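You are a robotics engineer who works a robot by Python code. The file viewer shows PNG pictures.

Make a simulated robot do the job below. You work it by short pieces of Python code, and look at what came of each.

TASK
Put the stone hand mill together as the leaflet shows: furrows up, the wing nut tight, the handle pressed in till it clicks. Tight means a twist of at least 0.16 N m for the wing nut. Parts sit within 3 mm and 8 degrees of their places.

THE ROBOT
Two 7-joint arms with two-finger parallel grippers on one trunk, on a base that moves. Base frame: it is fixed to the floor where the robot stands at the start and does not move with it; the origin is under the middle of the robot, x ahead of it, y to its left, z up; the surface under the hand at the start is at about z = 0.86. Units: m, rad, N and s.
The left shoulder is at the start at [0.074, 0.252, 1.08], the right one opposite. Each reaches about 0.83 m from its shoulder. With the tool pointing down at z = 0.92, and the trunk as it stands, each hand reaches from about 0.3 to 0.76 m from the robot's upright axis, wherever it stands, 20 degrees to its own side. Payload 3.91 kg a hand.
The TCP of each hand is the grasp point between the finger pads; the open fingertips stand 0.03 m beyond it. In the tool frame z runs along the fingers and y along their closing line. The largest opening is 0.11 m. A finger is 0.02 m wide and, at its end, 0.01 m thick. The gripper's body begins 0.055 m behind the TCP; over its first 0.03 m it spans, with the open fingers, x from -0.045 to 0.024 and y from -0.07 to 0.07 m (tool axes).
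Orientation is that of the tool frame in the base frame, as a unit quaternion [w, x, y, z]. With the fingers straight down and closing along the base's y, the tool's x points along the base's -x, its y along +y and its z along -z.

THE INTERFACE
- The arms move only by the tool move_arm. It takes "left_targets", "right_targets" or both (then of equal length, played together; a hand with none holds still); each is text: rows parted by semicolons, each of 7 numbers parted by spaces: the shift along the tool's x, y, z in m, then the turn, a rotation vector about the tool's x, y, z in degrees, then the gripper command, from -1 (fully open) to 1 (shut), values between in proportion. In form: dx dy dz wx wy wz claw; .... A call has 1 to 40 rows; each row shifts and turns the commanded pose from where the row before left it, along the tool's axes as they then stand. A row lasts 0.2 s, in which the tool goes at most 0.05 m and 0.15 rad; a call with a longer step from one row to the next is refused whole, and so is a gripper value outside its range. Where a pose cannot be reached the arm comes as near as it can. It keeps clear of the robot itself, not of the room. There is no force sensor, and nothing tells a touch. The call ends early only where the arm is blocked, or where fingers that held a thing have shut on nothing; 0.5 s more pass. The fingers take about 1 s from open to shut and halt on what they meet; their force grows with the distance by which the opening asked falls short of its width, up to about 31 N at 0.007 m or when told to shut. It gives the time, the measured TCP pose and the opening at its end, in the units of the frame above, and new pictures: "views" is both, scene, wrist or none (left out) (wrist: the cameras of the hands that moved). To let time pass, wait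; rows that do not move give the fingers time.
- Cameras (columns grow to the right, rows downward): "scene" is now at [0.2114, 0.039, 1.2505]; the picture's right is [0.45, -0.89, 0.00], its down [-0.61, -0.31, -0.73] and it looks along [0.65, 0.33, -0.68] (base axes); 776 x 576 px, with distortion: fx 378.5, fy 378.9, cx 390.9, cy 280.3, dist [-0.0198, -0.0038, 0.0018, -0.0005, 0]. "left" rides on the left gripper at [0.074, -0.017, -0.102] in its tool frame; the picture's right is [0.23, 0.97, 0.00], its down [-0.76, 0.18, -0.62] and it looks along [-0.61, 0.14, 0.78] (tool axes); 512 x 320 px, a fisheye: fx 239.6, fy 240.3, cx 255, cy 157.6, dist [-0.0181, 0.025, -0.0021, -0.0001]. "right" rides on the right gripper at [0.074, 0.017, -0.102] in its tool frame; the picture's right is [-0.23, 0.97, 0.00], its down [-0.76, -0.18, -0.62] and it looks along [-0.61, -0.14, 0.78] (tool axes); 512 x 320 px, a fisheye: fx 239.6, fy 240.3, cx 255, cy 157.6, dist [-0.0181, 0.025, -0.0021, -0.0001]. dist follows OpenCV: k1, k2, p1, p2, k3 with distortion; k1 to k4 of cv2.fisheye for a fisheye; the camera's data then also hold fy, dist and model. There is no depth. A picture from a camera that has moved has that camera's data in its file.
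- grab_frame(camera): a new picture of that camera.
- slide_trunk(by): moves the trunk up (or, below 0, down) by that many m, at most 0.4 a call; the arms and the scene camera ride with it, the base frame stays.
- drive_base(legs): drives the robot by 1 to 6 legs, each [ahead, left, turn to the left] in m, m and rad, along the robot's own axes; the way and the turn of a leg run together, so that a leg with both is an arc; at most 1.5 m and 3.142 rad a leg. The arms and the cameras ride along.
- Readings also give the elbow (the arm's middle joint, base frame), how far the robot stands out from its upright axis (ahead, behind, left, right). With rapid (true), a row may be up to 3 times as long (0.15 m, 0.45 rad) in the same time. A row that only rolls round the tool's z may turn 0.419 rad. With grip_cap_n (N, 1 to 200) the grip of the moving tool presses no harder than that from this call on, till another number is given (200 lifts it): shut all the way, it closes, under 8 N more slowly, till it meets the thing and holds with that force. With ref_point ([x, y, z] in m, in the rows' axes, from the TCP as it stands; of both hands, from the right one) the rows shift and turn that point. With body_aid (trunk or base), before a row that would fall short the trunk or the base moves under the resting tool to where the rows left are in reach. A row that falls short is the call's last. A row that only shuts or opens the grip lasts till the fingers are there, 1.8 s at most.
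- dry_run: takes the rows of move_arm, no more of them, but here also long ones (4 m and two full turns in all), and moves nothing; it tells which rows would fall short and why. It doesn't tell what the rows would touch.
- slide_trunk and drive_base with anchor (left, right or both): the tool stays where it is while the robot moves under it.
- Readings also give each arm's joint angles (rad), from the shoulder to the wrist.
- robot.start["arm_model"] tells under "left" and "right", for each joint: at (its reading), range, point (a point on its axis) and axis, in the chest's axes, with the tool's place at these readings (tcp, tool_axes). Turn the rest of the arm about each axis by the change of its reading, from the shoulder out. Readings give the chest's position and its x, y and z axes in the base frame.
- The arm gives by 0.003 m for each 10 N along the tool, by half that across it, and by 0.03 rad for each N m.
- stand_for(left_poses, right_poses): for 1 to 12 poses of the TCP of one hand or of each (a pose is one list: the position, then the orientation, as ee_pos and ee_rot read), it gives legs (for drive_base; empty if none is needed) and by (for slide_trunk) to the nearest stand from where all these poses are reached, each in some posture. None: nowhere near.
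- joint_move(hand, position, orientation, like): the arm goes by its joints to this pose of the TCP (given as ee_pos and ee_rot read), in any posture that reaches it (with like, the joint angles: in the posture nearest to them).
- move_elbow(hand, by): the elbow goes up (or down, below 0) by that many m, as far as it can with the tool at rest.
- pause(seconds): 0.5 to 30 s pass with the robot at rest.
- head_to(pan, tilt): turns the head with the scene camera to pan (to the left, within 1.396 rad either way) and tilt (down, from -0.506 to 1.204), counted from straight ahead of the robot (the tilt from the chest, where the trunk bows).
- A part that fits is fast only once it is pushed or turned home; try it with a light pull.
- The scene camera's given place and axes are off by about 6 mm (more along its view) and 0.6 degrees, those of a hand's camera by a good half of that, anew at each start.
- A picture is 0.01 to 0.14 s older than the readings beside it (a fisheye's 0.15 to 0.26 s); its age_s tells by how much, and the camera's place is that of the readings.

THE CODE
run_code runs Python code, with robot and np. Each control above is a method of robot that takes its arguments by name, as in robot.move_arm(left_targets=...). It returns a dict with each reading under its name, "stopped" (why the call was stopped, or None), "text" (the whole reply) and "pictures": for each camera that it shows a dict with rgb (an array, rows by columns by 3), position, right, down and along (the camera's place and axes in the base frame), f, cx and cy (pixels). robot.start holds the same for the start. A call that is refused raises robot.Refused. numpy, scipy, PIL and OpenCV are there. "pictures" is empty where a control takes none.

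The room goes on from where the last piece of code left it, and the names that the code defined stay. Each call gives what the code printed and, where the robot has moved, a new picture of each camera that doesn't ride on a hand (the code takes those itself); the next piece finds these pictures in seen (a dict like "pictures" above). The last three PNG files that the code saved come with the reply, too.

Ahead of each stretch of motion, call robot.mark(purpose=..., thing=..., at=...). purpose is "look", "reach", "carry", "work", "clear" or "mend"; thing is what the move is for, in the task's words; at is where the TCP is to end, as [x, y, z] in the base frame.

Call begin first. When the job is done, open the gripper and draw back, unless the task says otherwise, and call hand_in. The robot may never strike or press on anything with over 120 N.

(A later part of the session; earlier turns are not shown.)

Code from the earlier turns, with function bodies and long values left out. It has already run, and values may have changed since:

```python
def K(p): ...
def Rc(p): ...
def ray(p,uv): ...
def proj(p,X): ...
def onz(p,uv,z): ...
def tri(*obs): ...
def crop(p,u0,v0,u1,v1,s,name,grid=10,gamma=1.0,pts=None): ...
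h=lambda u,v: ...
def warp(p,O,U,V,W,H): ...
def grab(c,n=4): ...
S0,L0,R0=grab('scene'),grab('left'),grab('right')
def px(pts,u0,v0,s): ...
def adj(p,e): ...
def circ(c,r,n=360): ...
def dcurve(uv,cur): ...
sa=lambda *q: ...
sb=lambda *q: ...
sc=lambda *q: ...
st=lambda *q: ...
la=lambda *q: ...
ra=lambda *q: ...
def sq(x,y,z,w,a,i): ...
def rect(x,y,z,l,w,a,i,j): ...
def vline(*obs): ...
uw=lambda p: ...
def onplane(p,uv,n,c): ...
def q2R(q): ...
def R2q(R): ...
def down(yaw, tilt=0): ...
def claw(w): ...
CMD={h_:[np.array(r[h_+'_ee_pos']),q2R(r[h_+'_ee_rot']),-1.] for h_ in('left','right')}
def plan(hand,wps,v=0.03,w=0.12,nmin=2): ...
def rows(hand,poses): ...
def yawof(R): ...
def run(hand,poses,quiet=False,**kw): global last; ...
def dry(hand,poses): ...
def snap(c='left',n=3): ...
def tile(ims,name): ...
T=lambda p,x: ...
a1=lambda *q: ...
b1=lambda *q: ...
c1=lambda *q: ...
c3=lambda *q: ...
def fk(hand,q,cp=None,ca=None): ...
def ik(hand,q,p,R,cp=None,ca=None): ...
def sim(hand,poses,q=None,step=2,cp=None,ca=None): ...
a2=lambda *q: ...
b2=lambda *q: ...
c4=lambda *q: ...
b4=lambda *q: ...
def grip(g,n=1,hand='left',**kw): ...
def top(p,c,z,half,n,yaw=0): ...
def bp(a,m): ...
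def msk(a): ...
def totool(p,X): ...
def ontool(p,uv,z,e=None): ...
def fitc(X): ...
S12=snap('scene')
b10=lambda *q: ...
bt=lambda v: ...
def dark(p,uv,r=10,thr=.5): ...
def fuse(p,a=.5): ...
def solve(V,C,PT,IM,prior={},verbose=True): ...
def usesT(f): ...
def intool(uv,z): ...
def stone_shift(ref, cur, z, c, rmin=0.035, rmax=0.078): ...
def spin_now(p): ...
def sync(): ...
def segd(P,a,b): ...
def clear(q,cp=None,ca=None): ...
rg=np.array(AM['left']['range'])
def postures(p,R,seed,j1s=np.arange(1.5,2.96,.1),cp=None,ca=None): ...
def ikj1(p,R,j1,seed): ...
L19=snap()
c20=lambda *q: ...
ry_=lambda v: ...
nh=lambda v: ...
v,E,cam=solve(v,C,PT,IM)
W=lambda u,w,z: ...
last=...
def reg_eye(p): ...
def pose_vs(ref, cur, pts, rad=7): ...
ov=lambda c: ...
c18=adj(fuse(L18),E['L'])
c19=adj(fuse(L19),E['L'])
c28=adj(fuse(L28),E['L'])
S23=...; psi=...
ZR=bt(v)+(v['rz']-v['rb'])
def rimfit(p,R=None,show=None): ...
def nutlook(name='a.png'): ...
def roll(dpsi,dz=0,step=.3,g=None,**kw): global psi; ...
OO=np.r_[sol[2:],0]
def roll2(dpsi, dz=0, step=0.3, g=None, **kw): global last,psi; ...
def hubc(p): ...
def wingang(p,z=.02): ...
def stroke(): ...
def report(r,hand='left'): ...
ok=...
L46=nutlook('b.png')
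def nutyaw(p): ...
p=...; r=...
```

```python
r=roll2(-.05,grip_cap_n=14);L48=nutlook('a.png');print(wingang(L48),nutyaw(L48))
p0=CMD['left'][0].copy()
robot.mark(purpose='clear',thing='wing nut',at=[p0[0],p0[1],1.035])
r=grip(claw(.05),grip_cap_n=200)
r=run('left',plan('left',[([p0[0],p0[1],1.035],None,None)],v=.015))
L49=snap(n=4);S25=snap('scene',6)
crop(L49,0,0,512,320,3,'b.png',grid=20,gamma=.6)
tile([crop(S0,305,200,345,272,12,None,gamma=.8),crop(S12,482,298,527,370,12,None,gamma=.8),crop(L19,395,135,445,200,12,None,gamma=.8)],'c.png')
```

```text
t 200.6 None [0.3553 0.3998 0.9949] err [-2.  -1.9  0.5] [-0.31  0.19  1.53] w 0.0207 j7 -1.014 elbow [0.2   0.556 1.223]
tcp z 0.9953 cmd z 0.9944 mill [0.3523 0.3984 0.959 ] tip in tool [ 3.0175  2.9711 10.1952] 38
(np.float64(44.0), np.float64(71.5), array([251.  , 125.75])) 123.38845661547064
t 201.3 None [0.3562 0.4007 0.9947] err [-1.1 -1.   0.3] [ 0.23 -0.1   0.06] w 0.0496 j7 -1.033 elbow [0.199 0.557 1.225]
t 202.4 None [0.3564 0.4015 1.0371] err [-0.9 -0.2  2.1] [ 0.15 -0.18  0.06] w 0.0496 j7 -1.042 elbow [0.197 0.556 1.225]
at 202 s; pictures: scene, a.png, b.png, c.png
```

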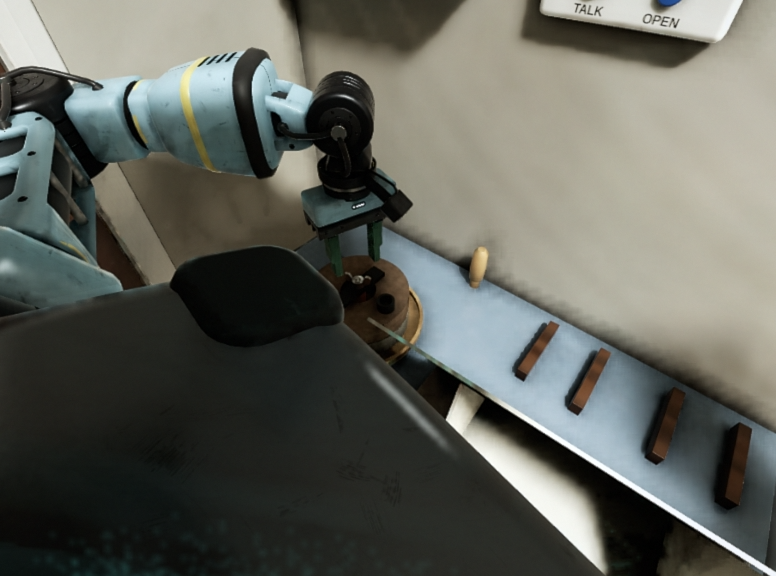

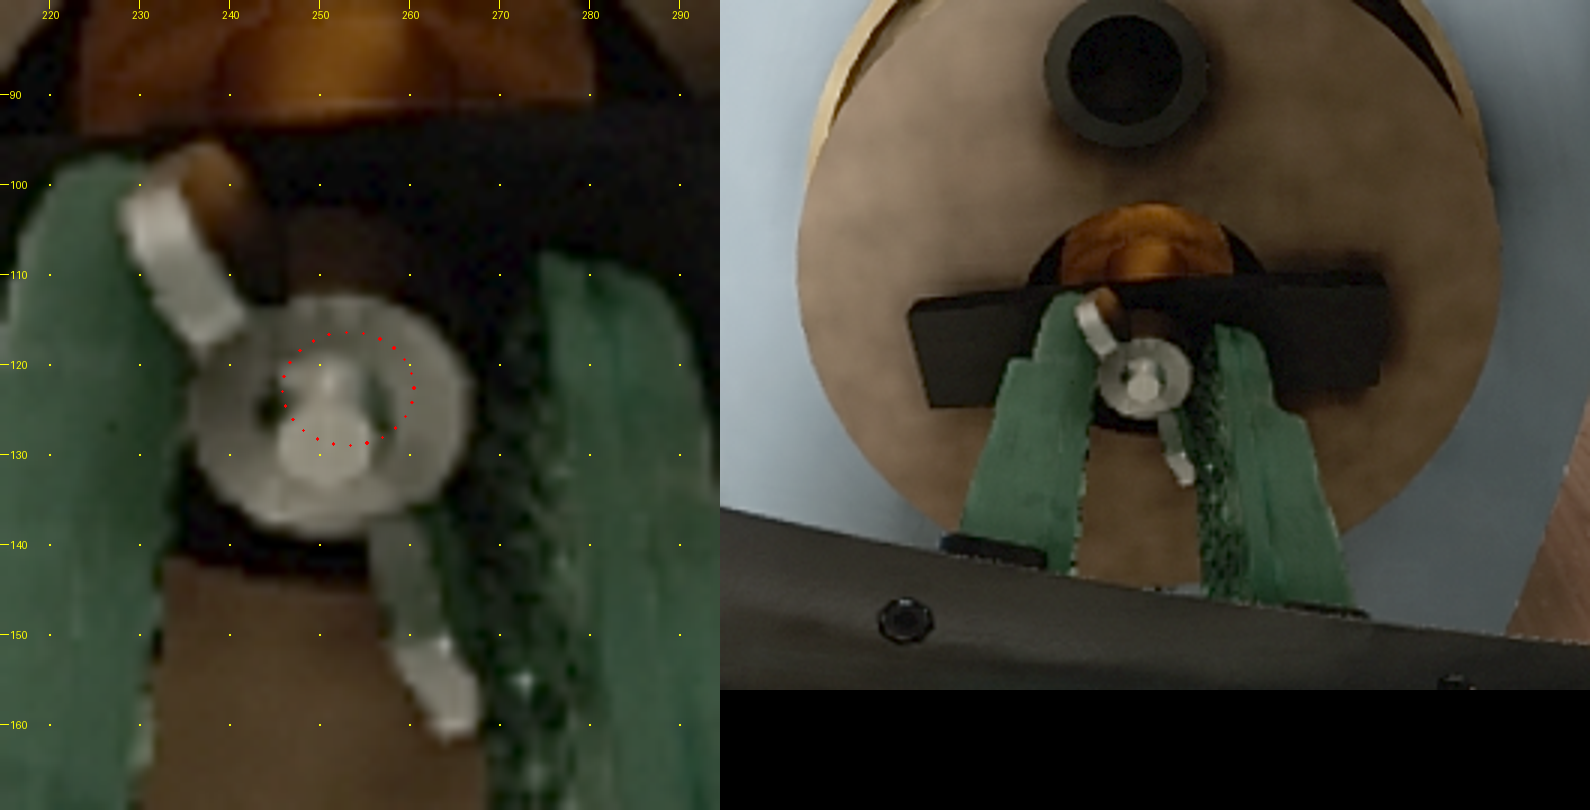

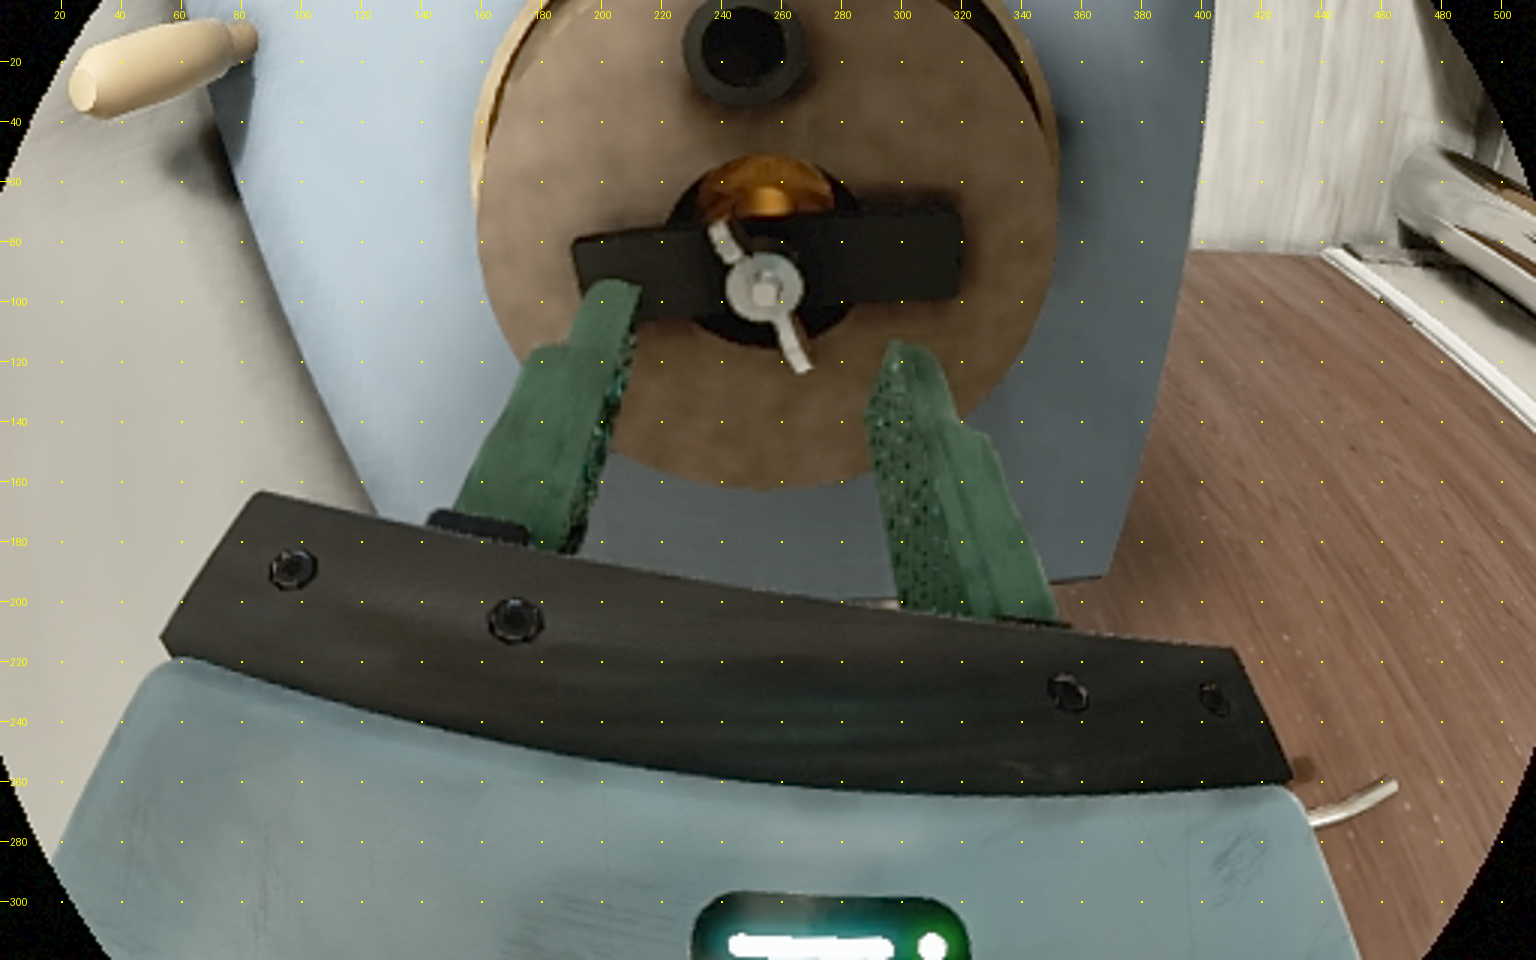

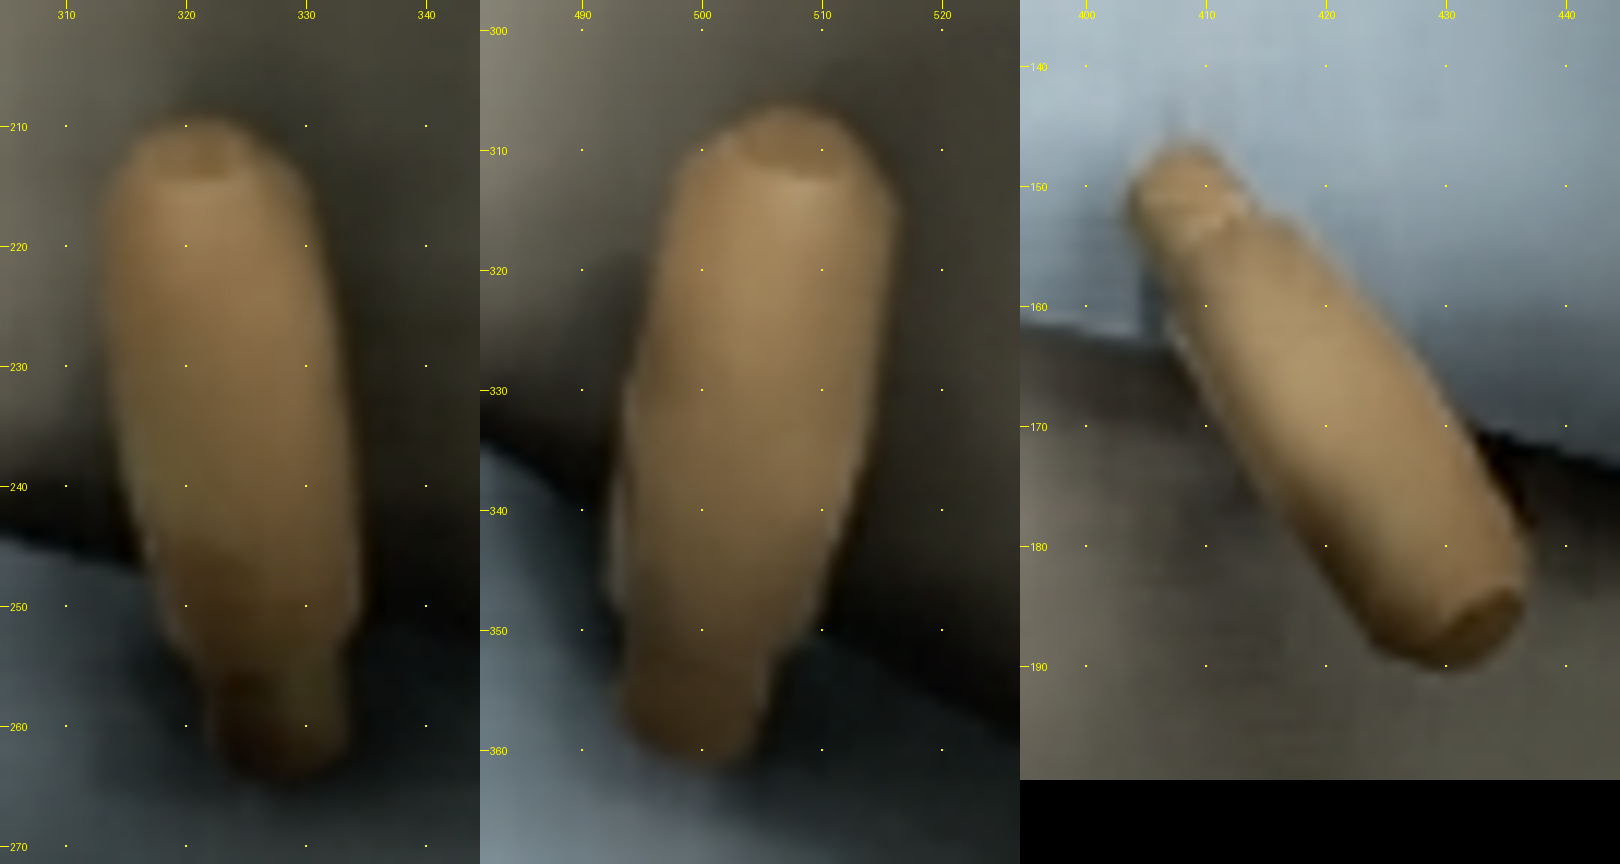

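```python
c49=adj(fuse(L49),E['L'])
ht,e=tri((c49,a2((84,88))[0]),(c18,a2((656,528))[0]),(c19,(432.6,186.8)),(adj(S12,E['S']),(507.3,309.4)));print('handle top',ht,e)
ZK=ZR+v['kz']-v['rz']
k49=onz(c49,dark(L49,(248,15.5),16.5)[0],ZK);k28=onz(c28,(172.7,86.8),ZK);print('socket',k49,k28)
# back of the hand, from the scene picture
cs=adj(S23,E['S']);n_=S23['R'].apply([0,1,0])
for uv in ((389,203),(389,228),(383,238),(368,238)):
    print([totool(S23,onplane(cs,uv,n_,S23['tcp']@n_+o)).round(3) for o in(-.02,.02)])
crop(S23,260,130,420,300,6,'a.png',gamma=.5,pts=proj(cs,T(S23,[[x,y,z] for x in(-.045,-.07) for y in(-.025,.025) for z in(-.055,-.1)])))
GZ=.925;GP=np.array([0,0,.012])
q0=np.array(last['left_joint angles'])
for tl in (.5,.6):
  for name,G,yaws in (('pick',np.array([v['hx'],v['hy'],GZ]),(-.1,.16,.4)),('put',np.r_[k28[:2],ZK+GZ-v['zt']-.01],(-1.2,-.9,-.6,-.3,1.2,1.6,2.0,2.4))):
    for y in yaws:
        R=down(y,tl);p=G-R.apply(GP);q=q0
        for pp,RR,g in plan('left',[(p,R,None)])[::2]+[(p,R,0)]: q,e=ik('left',q,pp,RR)
        print(tl,name,y,q.round(2),'e%.3f'%e,'margin %.2f'%np.minimum(q-rg[:,0],rg[:,1]-q).min(),np.round(clear(q),3),uw(fk('left',q)[0][3]).round(2))
```

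```text
handle top [0.5732 0.3308 0.9572] [0.0012, 0.0006, 0.0002, 0.0011]
socket [0.3627 0.3457 0.97  ] [0.3655 0.3429 0.97  ]
[array([-0.056, -0.02 , -0.116]), array([-0.043,  0.02 , -0.087])]
[array([-0.056, -0.02 , -0.08 ]), array([-0.042,  0.02 , -0.047])]
[array([-0.048, -0.02 , -0.062]), array([-0.033,  0.02 , -0.027])]
[array([-0.027, -0.02 , -0.057]), array([-0.011,  0.02 , -0.021])]
0.5 pick -0.1 [ 2.06  0.96 -2.12  1.74 -1.97  0.78 -2.24] e0.000 margin 0.44 [0.096 0.008] [0.33 0.46 1.23]
0.5 pick 0.16 [ 2.06  0.9  -2.13  1.76 -2.07  0.91 -1.88] e0.000 margin 0.44 [0.083 0.008] [0.34 0.45 1.23]
0.5 pick 0.4 [ 2.06  0.84 -2.13  1.74 -2.09  1.04 -1.61] e0.000 margin 0.43 [0.088 0.008] [0.35 0.43 1.23]
0.5 put -1.2 [ 2.76  1.4  -2.57  2.46 -1.8   1.02 -3.  ] e0.871 margin 0.00 [0.006 0.183] [0.2  0.55 1.25]
0.5 put -0.9 [ 0.01  2.56 -0.38  2.31 -2.69 -0.27 -1.92] e0.000 margin 0.01 [0.067 0.17 ] [0.22 0.41 1.46]
0.5 put -0.6 [ 2.34  1.67 -2.05  2.41 -1.71  1.08 -2.97] e0.000 margin 0.03 [0.051 0.187] [0.13 0.57 1.19]
0.5 put -0.3 [ 2.33  1.64 -2.06  2.49 -1.91  1.15 -2.52] e0.000 margin 0.02 [0.04  0.205] [0.14 0.57 1.2 ]
0.5 put 1.2 [ 2.3   1.06 -2.09  2.4  -1.85  1.72 -0.65] e0.000 margin 0.12 [0.021 0.171] [0.3  0.49 1.27]
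0.5 put 1.6 [ 2.29  0.98 -2.08  2.26 -1.67  1.77 -0.32] e0.000 margin 0.23 [0.04  0.151] [0.32 0.47 1.27]
0.5 put 2.0 [ 2.28  0.94 -2.09  2.12 -1.49  1.79 -0.03] e0.000 margin 0.22 [0.037 0.138] [0.32 0.46 1.28]
0.5 put 2.4 [ 2.28  0.94 -2.1   2.   -1.34  1.78  0.23] e0.000 margin 0.23 [0.048 0.113] [0.33 0.46 1.27]
0.6 pick -0.1 [ 2.06  0.99 -2.16  1.8  -2.15  0.72 -2.09] e0.000 margin 0.41 [0.086 0.008] [0.32 0.47 1.23]
0.6 pick 0.16 [ 2.06  0.92 -2.16  1.82 -2.25  0.89 -1.74] e0.000 margin 0.41 [0.071 0.008] [0.34 0.45 1.23]
0.6 pick 0.4 [ 2.06  0.85 -2.16  1.8  -2.25  1.05 -1.49] e0.000 margin 0.41 [0.075 0.008] [0.35 0.43 1.23]
0.6 put -1.2 [-0.05  2.53 -0.4   2.19 -2.68 -0.53 -2.23] e0.000 margin 0.03 [0.082 0.156] [0.23 0.42 1.45]
0.6 put -0.9 [-0.01  2.56 -0.45  2.32 -2.28 -0.35 -2.37] e0.000 margin 0.00 [0.071 0.174] [0.22 0.41 1.46]
0.6 put -0.6 [ 2.14  1.73 -1.89  2.43 -1.74  0.95 -3.  ] e0.004 margin 0.00 [0.053 0.193] [0.11 0.57 1.19]
0.6 put -0.3 [ 2.34  1.7  -2.1   2.51 -1.98  1.06 -2.54] e0.042 margin 0.00 [0.041 0.209] [0.12 0.57 1.19]
0.6 put 1.2 [ 2.28  1.   -2.11  2.41 -1.91  1.79 -0.57] e0.000 margin 0.10 [0.012 0.175] [0.31 0.47 1.27]
0.6 put 1.6 [ 2.27  0.91 -2.1   2.25 -1.69  1.84 -0.27] e0.000 margin 0.17 [0.032 0.152] [0.33 0.45 1.28]
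0.6 put 2.0 [ 2.26  0.88 -2.11  2.09 -1.49  1.85 -0.01] e0.000 margin 0.16 [0.033 0.136] [0.34 0.44 1.28]
0.6 put 2.4 [ 2.26  0.88 -2.12  1.95 -1.31  1.83  0.24] e0.000 margin 0.17 [0.048 0.105] [0.34 0.44 1.28]
at 202 s; pictures: a.png
```

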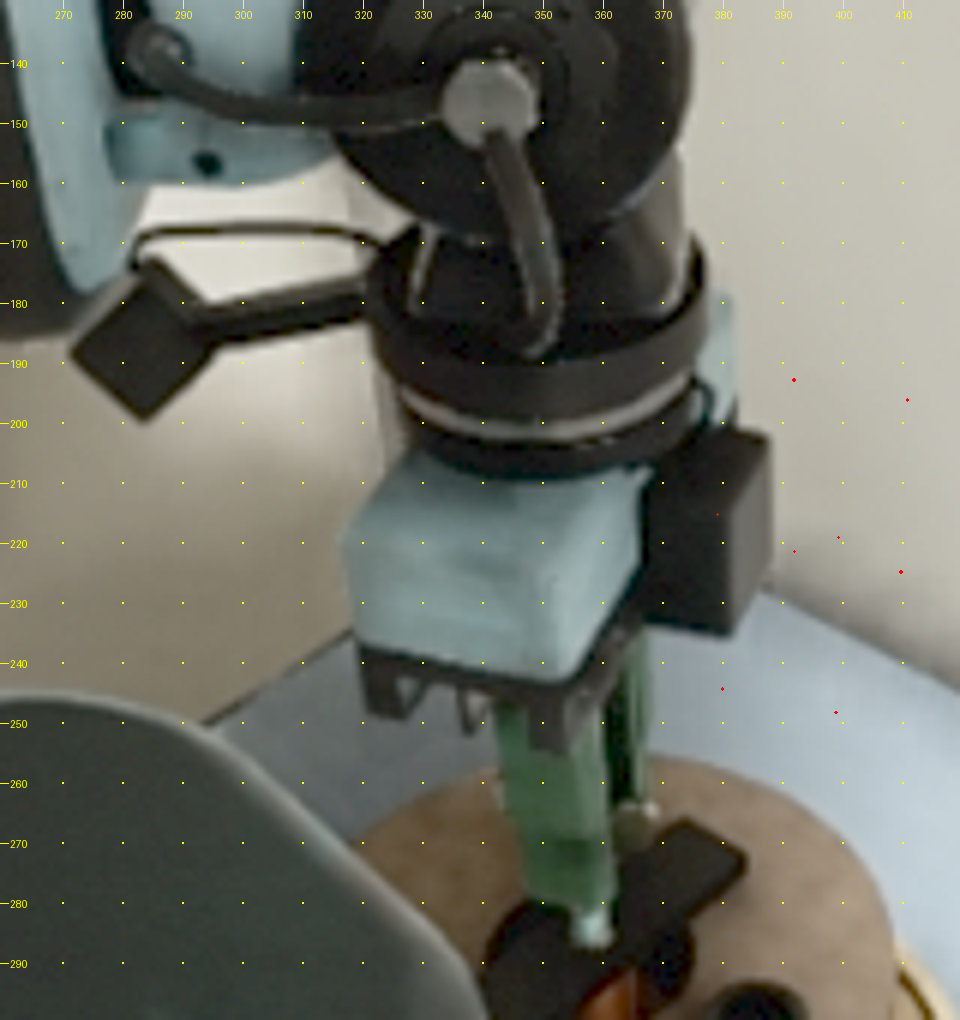

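```python
TL=.35;Rh=down(.16,TL)
for y in (-.35,-.2,0,.16,1.6,1.9):
    R=down(y,TL);p=np.r_[k28[:2],ZK+GZ-v['zt']-.01]-R.apply(GP);q=q0
    for pp,RR,g in plan('left',[(p,R,None)])[::2]+[(p,R,0)]: q,e=ik('left',q,pp,RR)
    print(y,q.round(2),'e%.3f'%e,'margin %.2f'%np.minimum(q-rg[:,0],rg[:,1]-q).min(),np.round(clear(q),3),uw(fk('left',q)[0][3]).round(2))
Gh=np.array([v['hx'],v['hy'],GZ]);ph=Gh-Rh.apply(GP);pre=ph-Rh.apply([0,0,.055])
ps=plan('left',[(W(.50,.275,1.04),down(.55,.24),None),(pre,Rh,None)],w=.14)
t=dry('left',ps)['text'];print(t,len(ps));q=q0;cm=[]
for p,R,g in ps: q,e=ik('left',q,p,R);cm.append(clear(q))
print(np.min(cm,0))
robot.mark(purpose='reach',thing='handle',at=ph.tolist())
r=run('left',ps)
L50=snap(n=3);cl=adj(fuse(L50),E['L'])
crop(L50,0,0,512,320,3,'b.png',grid=20,gamma=.8)
crop(L50,195,35,315,195,7,'a.png',gamma=.8,pts=proj(cl,np.r_[circ([v['hx'],v['hy'],v['hz']],.007,20),circ([v['hx'],v['hy'],v['zt']],.009,20),circ(Gh,.0135,30)]))
```

```text
-0.35 [ 2.34  1.54 -2.04  2.42 -1.76  1.25 -2.58] e0.000 margin 0.10 [0.045 0.191] [0.17 0.56 1.21]
-0.2 [ 2.34  1.51 -2.04  2.44 -1.81  1.28 -2.38] e0.000 margin 0.07 [0.044 0.199] [0.18 0.56 1.22]
0 [ 2.34  1.47 -2.05  2.46 -1.86  1.33 -2.12] e0.000 margin 0.05 [0.047 0.21 ] [0.19 0.56 1.22]
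0.16 [ 2.34  1.43 -2.05  2.47 -1.89  1.37 -1.92] e0.000 margin 0.04 [0.047 0.212] [0.2  0.55 1.23]
1.6 [ 2.31  1.08 -2.06  2.26 -1.63  1.68 -0.41] e0.000 margin 0.25 [0.053 0.149] [0.29 0.49 1.27]
1.9 [ 2.3   1.05 -2.06  2.19 -1.54  1.7  -0.16] e0.000 margin 0.31 [0.046 0.143] [0.3  0.49 1.27]
every row is in reach 13
[0.0805 0.0268]
t 205.5 None [0.5491 0.3263 0.9882] err [-2.3  0.2  0.3] [ 0.05  0.19 -0.3 ] w 0.0496 j7 -2.077 elbow [0.335 0.452 1.258]
at 205 s; pictures: scene, b.png, a.png
```

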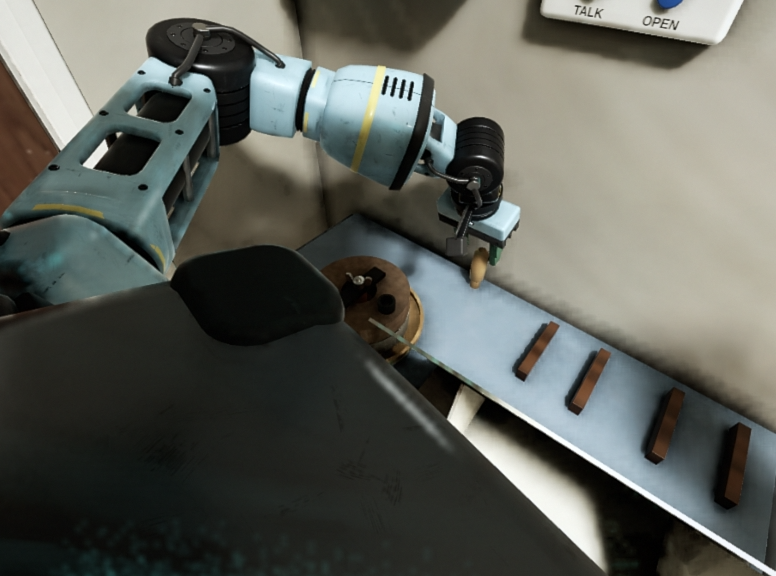

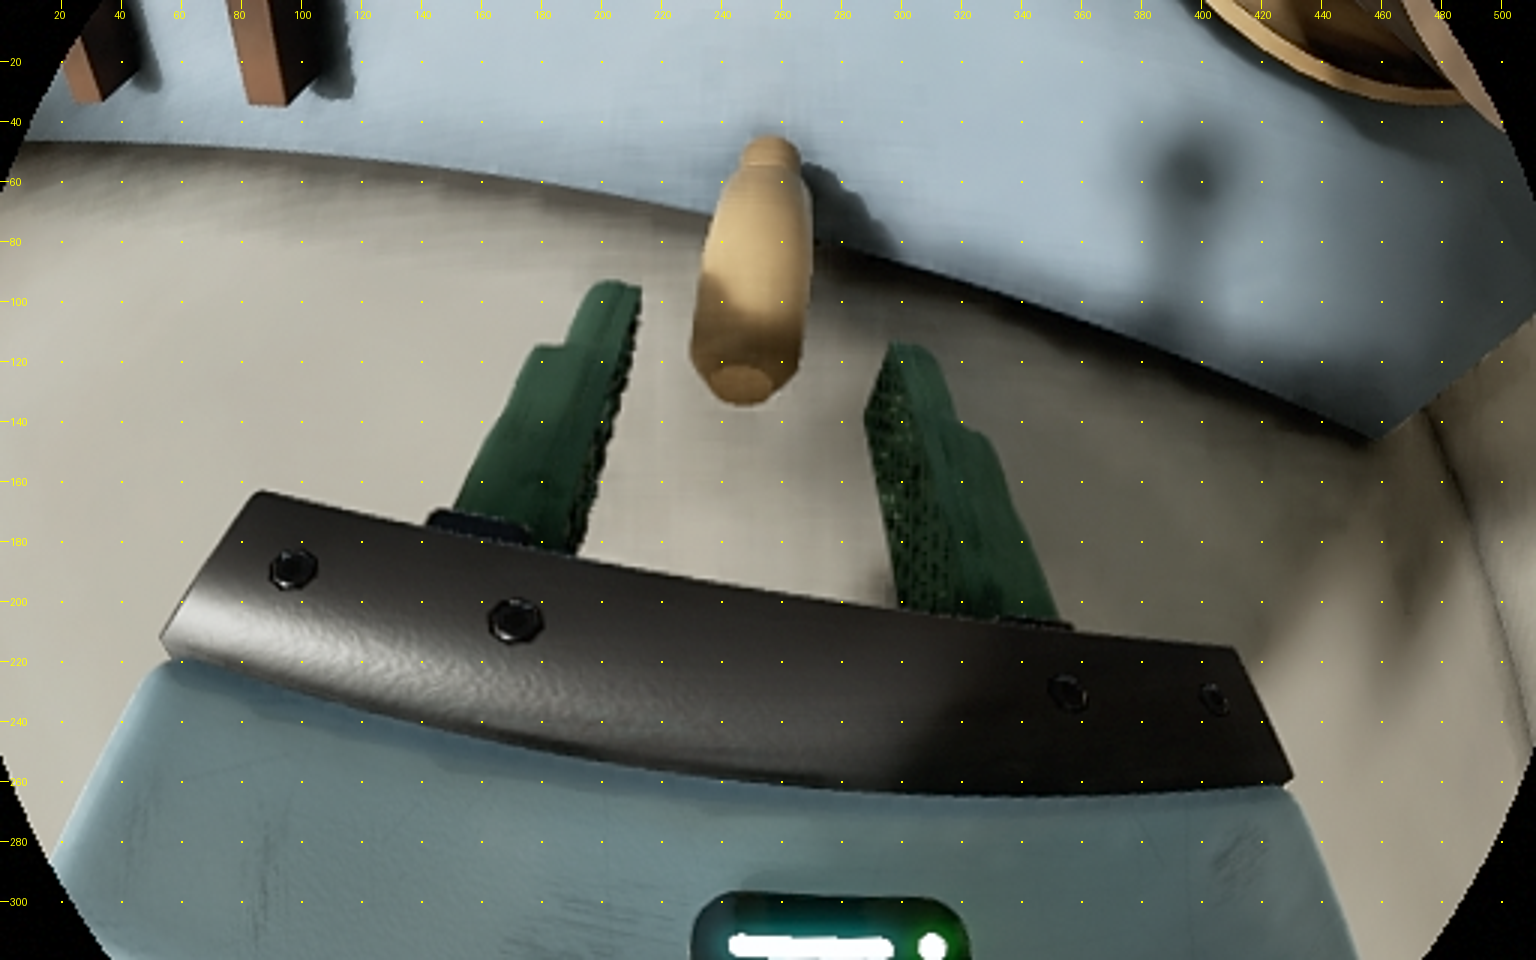

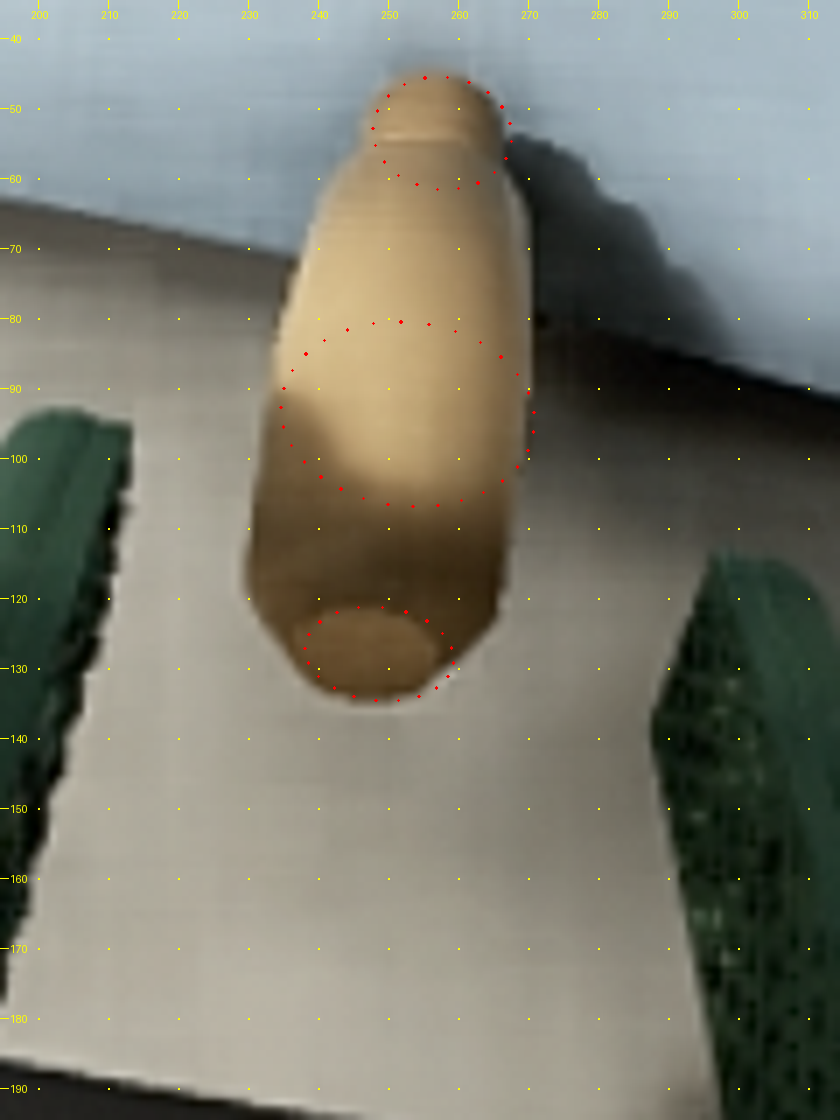

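```python
q=fuse(L50);Xt=onz(cl,(246.8,127.8),v['hz']);G=np.r_[Xt[:2],GZ];d=G-T(q,GP+[0,.0004,0]);print(Xt,d)
p0=CMD['left'][0].copy()
r=run('left',plan('left',[(p0+d,None,None)],v=.012))
L51=snap(n=3);cl=adj(fuse(L51),E['L'])
hm=lambda X:np.r_[circ([X[0],X[1],v['hz']],.007,20),circ([X[0],X[1],v['zt']],.009,20),circ([X[0],X[1],GZ],.0135,30)]
i1=crop(L51,195,35,315,215,6,None,gamma=.8,pts=proj(cl,hm(Xt)))
r=grip(1)
L52=snap(n=3)
i2=crop(L52,195,35,315,215,6,None,gamma=.8,pts=proj(cl,hm(Xt)));tile([i1,i2],'a.png')
```

```text
[0.5743 0.3285 0.9576] [ 0.0203  0.002  -0.0518]
t 207.0 None [0.5704 0.3262 0.937 ] err [-1.3 -1.8  0.9] [ 0.03  0.19 -0.19] w 0.0496 j7 -2.082 elbow [0.354 0.433 1.236]
t 207.8 None [0.5712 0.3271 0.9377] err [-0.5 -0.9  1.6] [ 0.03  0.19 -0.19] w 0.0244 j7 -2.082 elbow [0.351 0.432 1.234]
at 208 s; pictures: scene, a.png
```

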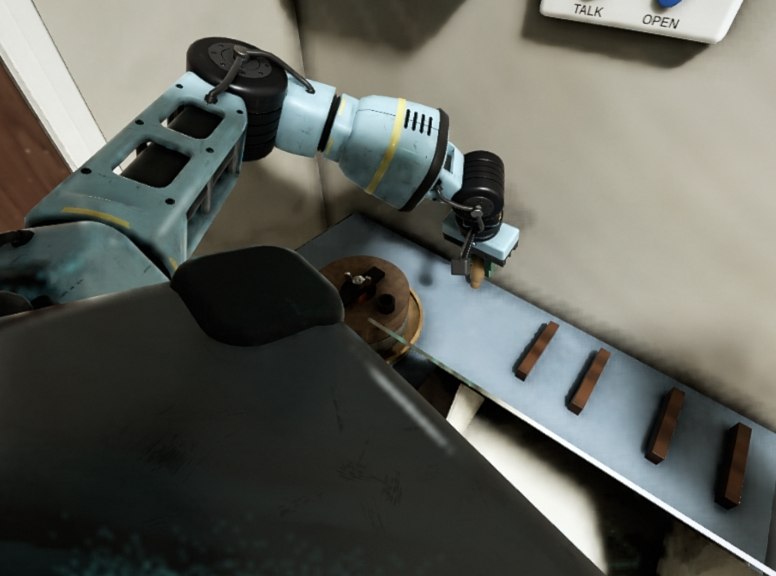

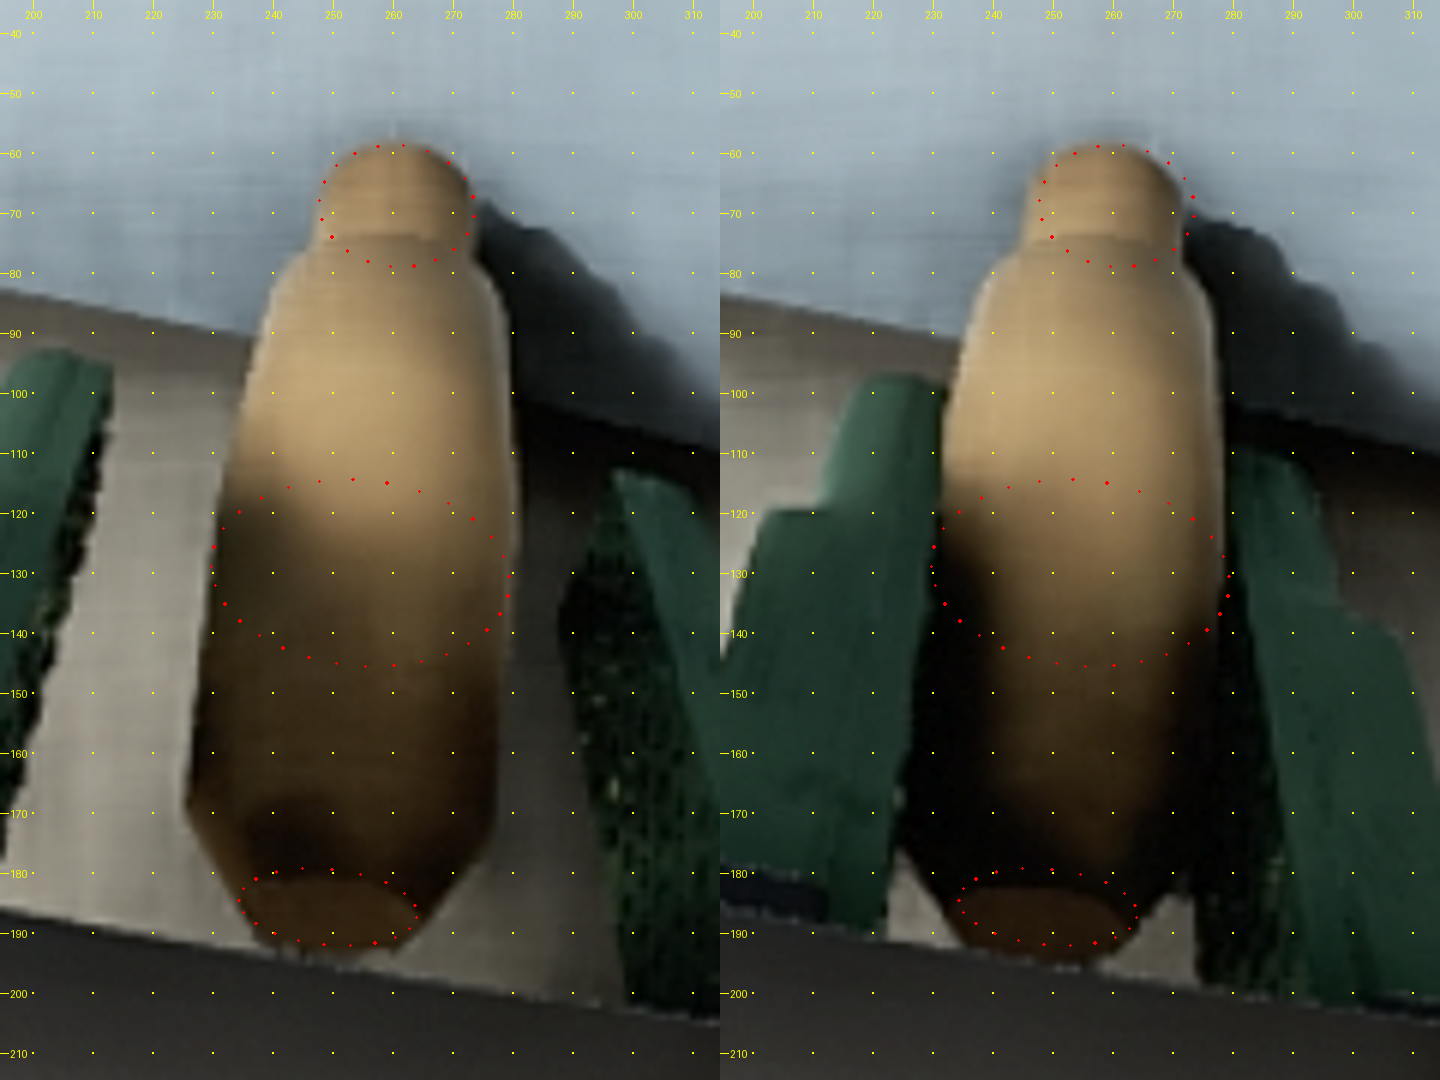

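```python
q52=fuse(L52);c52=adj(q52,E['L']);PEG=totool(q52,onz(c52,(258.7,69.0),v['zt']));HT=totool(q52,onz(c52,(248,188.6),v['hz']));print(PEG,HT,Rh.apply(HT-PEG))
Rk=down(-.38,TL);KS=np.array([.3628,.3432,ZK])
pk=KS+[0,0,.010]-Rk.apply(PEG+OO)
p0=CMD['left'][0].copy()
ps=plan('left',[(p0+W(-.02,0,.06),None,None),(W(.49,.268,pk[2]+.004),down(-.2,TL),None),(pk,Rk,None)],v=.026)
t=dry('left',ps+[(pk-[0,0,.035],Rk,1)])['text'];print(t,len(ps),pk);q=last['left_joint angles'];cm=[]
for p,R,g in ps+[(pk-[0,0,.035],Rk,1)]: q,e=ik('left',q,p,R);cm.append(clear(q))
print(np.min(cm,0),q)
if t=='every row is in reach':
    robot.mark(purpose='carry',thing='handle',at=(pk-[0,0,.026]).tolist())
    r=run('left',ps)
    L53=snap(n=5);S26=snap('scene',4);cl=adj(fuse(L53),E['L'])
    crop(L53,0,0,512,320,3,'b.png',grid=20,gamma=.7)
    Kx=KS-Rk.apply(OO)
    tile([crop(L53,225,25,295,105,11,None,gamma=.5,pts=np.r_[proj(cl,circ(Kx,v['kr'],30)),proj(cl,circ(Kx,v['ki'],20))]),crop(S26,350,230,420,325,9,None,gamma=.6)],'a.png')
```

```text
[ 0.0195 -0.0002  0.0658] [-0.014   0.0013 -0.016 ] [0.0031 0.002  0.0883]
every row is in reach 13 [0.3607 0.3438 1.0492]
[0.0397 0.0072] [ 2.3681  1.529  -2.1264  2.4107 -1.7912  1.2007 -2.6054]
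t 210.8 None [0.361  0.3427 1.0518] err [ 0.3 -1.1  2.6] [ 0.06 -0.13  0.13] w 0.0244 j7 -2.627 elbow [0.171 0.563 1.214]
at 211 s; pictures: scene, b.png, a.png
```

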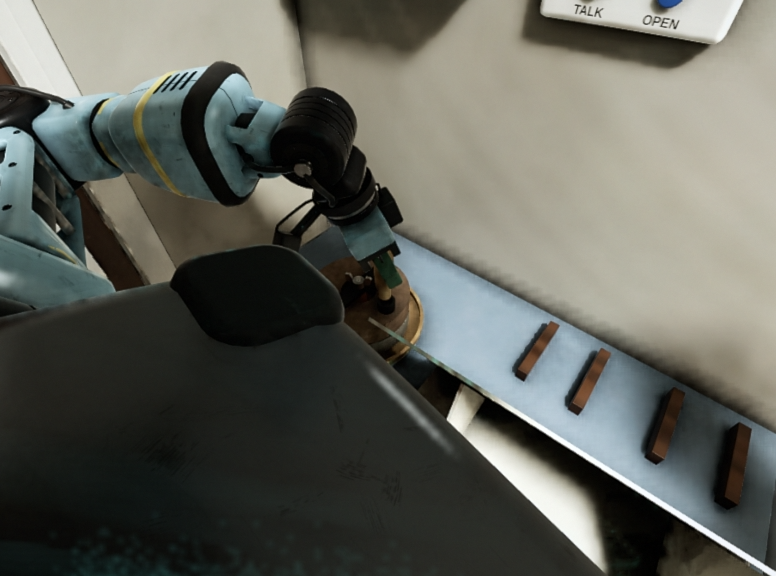

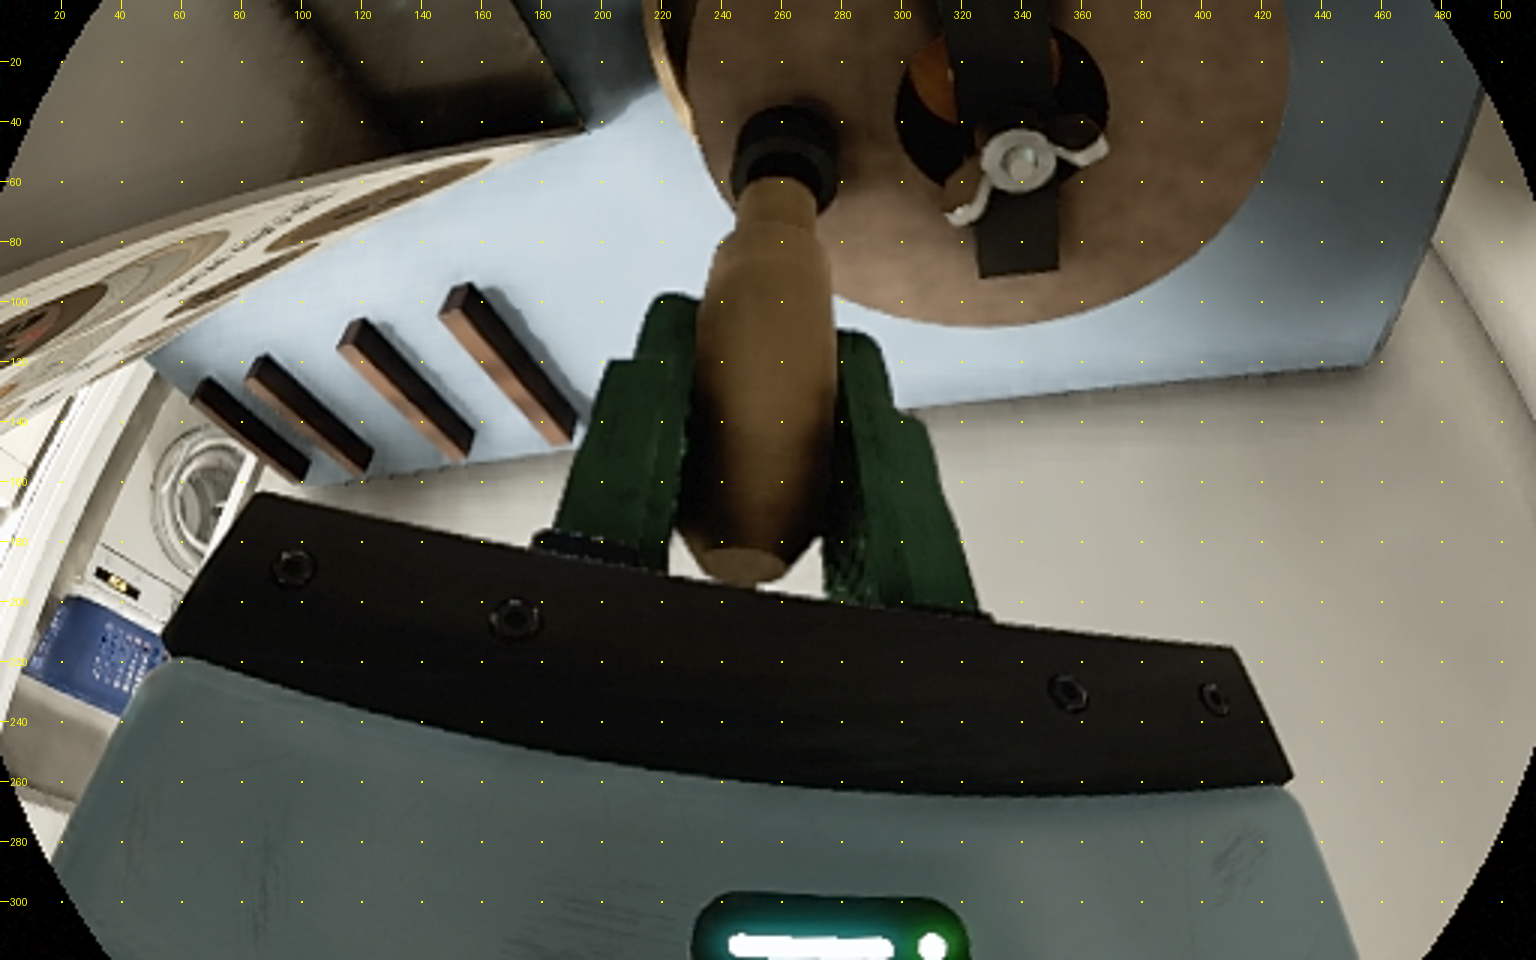

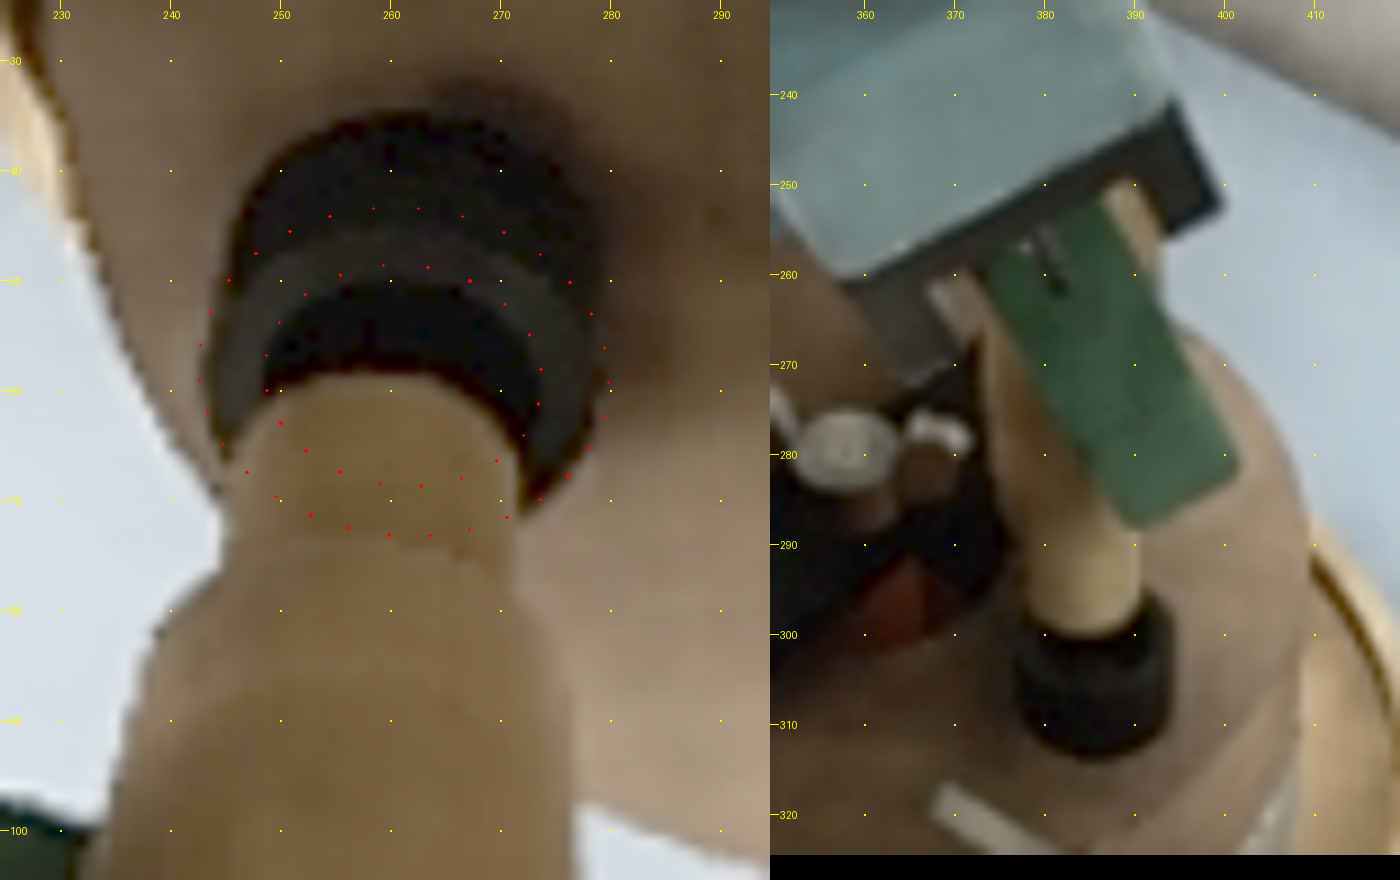

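```python
q=fuse(L53);Ko=onz(cl,(260.9,59.9),ZK);Pg=T(q,PEG);d=Ko-Pg;print(Ko,Pg,d*1e3,'scene-right comp',d@S26['right']*1e3)
p0=CMD['left'][0].copy()
r=run('left',plan('left',[(p0+d+[0,0,.003],None,None)],v=.004))
L54=snap(n=5);S27=snap('scene',5);cl=adj(fuse(L54),E['L']);Pg=T(fuse(L54),PEG);print(Pg)
Kx=np.r_[Pg[:2],ZK]
tile([crop(L54,225,25,295,105,11,None,gamma=.5,pts=np.r_[proj(cl,circ(Kx,v['kr'],30)),proj(cl,circ(Kx,v['ki'],20))]),crop(S27,365,275,405,325,17,None,gamma=.5)],'a.png')
```

```text
[0.366  0.3416 0.97  ] [0.3646 0.341  0.9833] [  1.408    0.5886 -13.333 ] scene-right comp 0.6674637946134141
t 211.9 None [0.362  0.3446 1.0402] err [-0.1  0.2  1.4] [-0.01  0.11  0.1 ] w 0.0244 j7 -2.625 elbow [0.174 0.564 1.218]
[0.3658 0.3431 0.972 ]
at 212 s; pictures: scene, a.png
```

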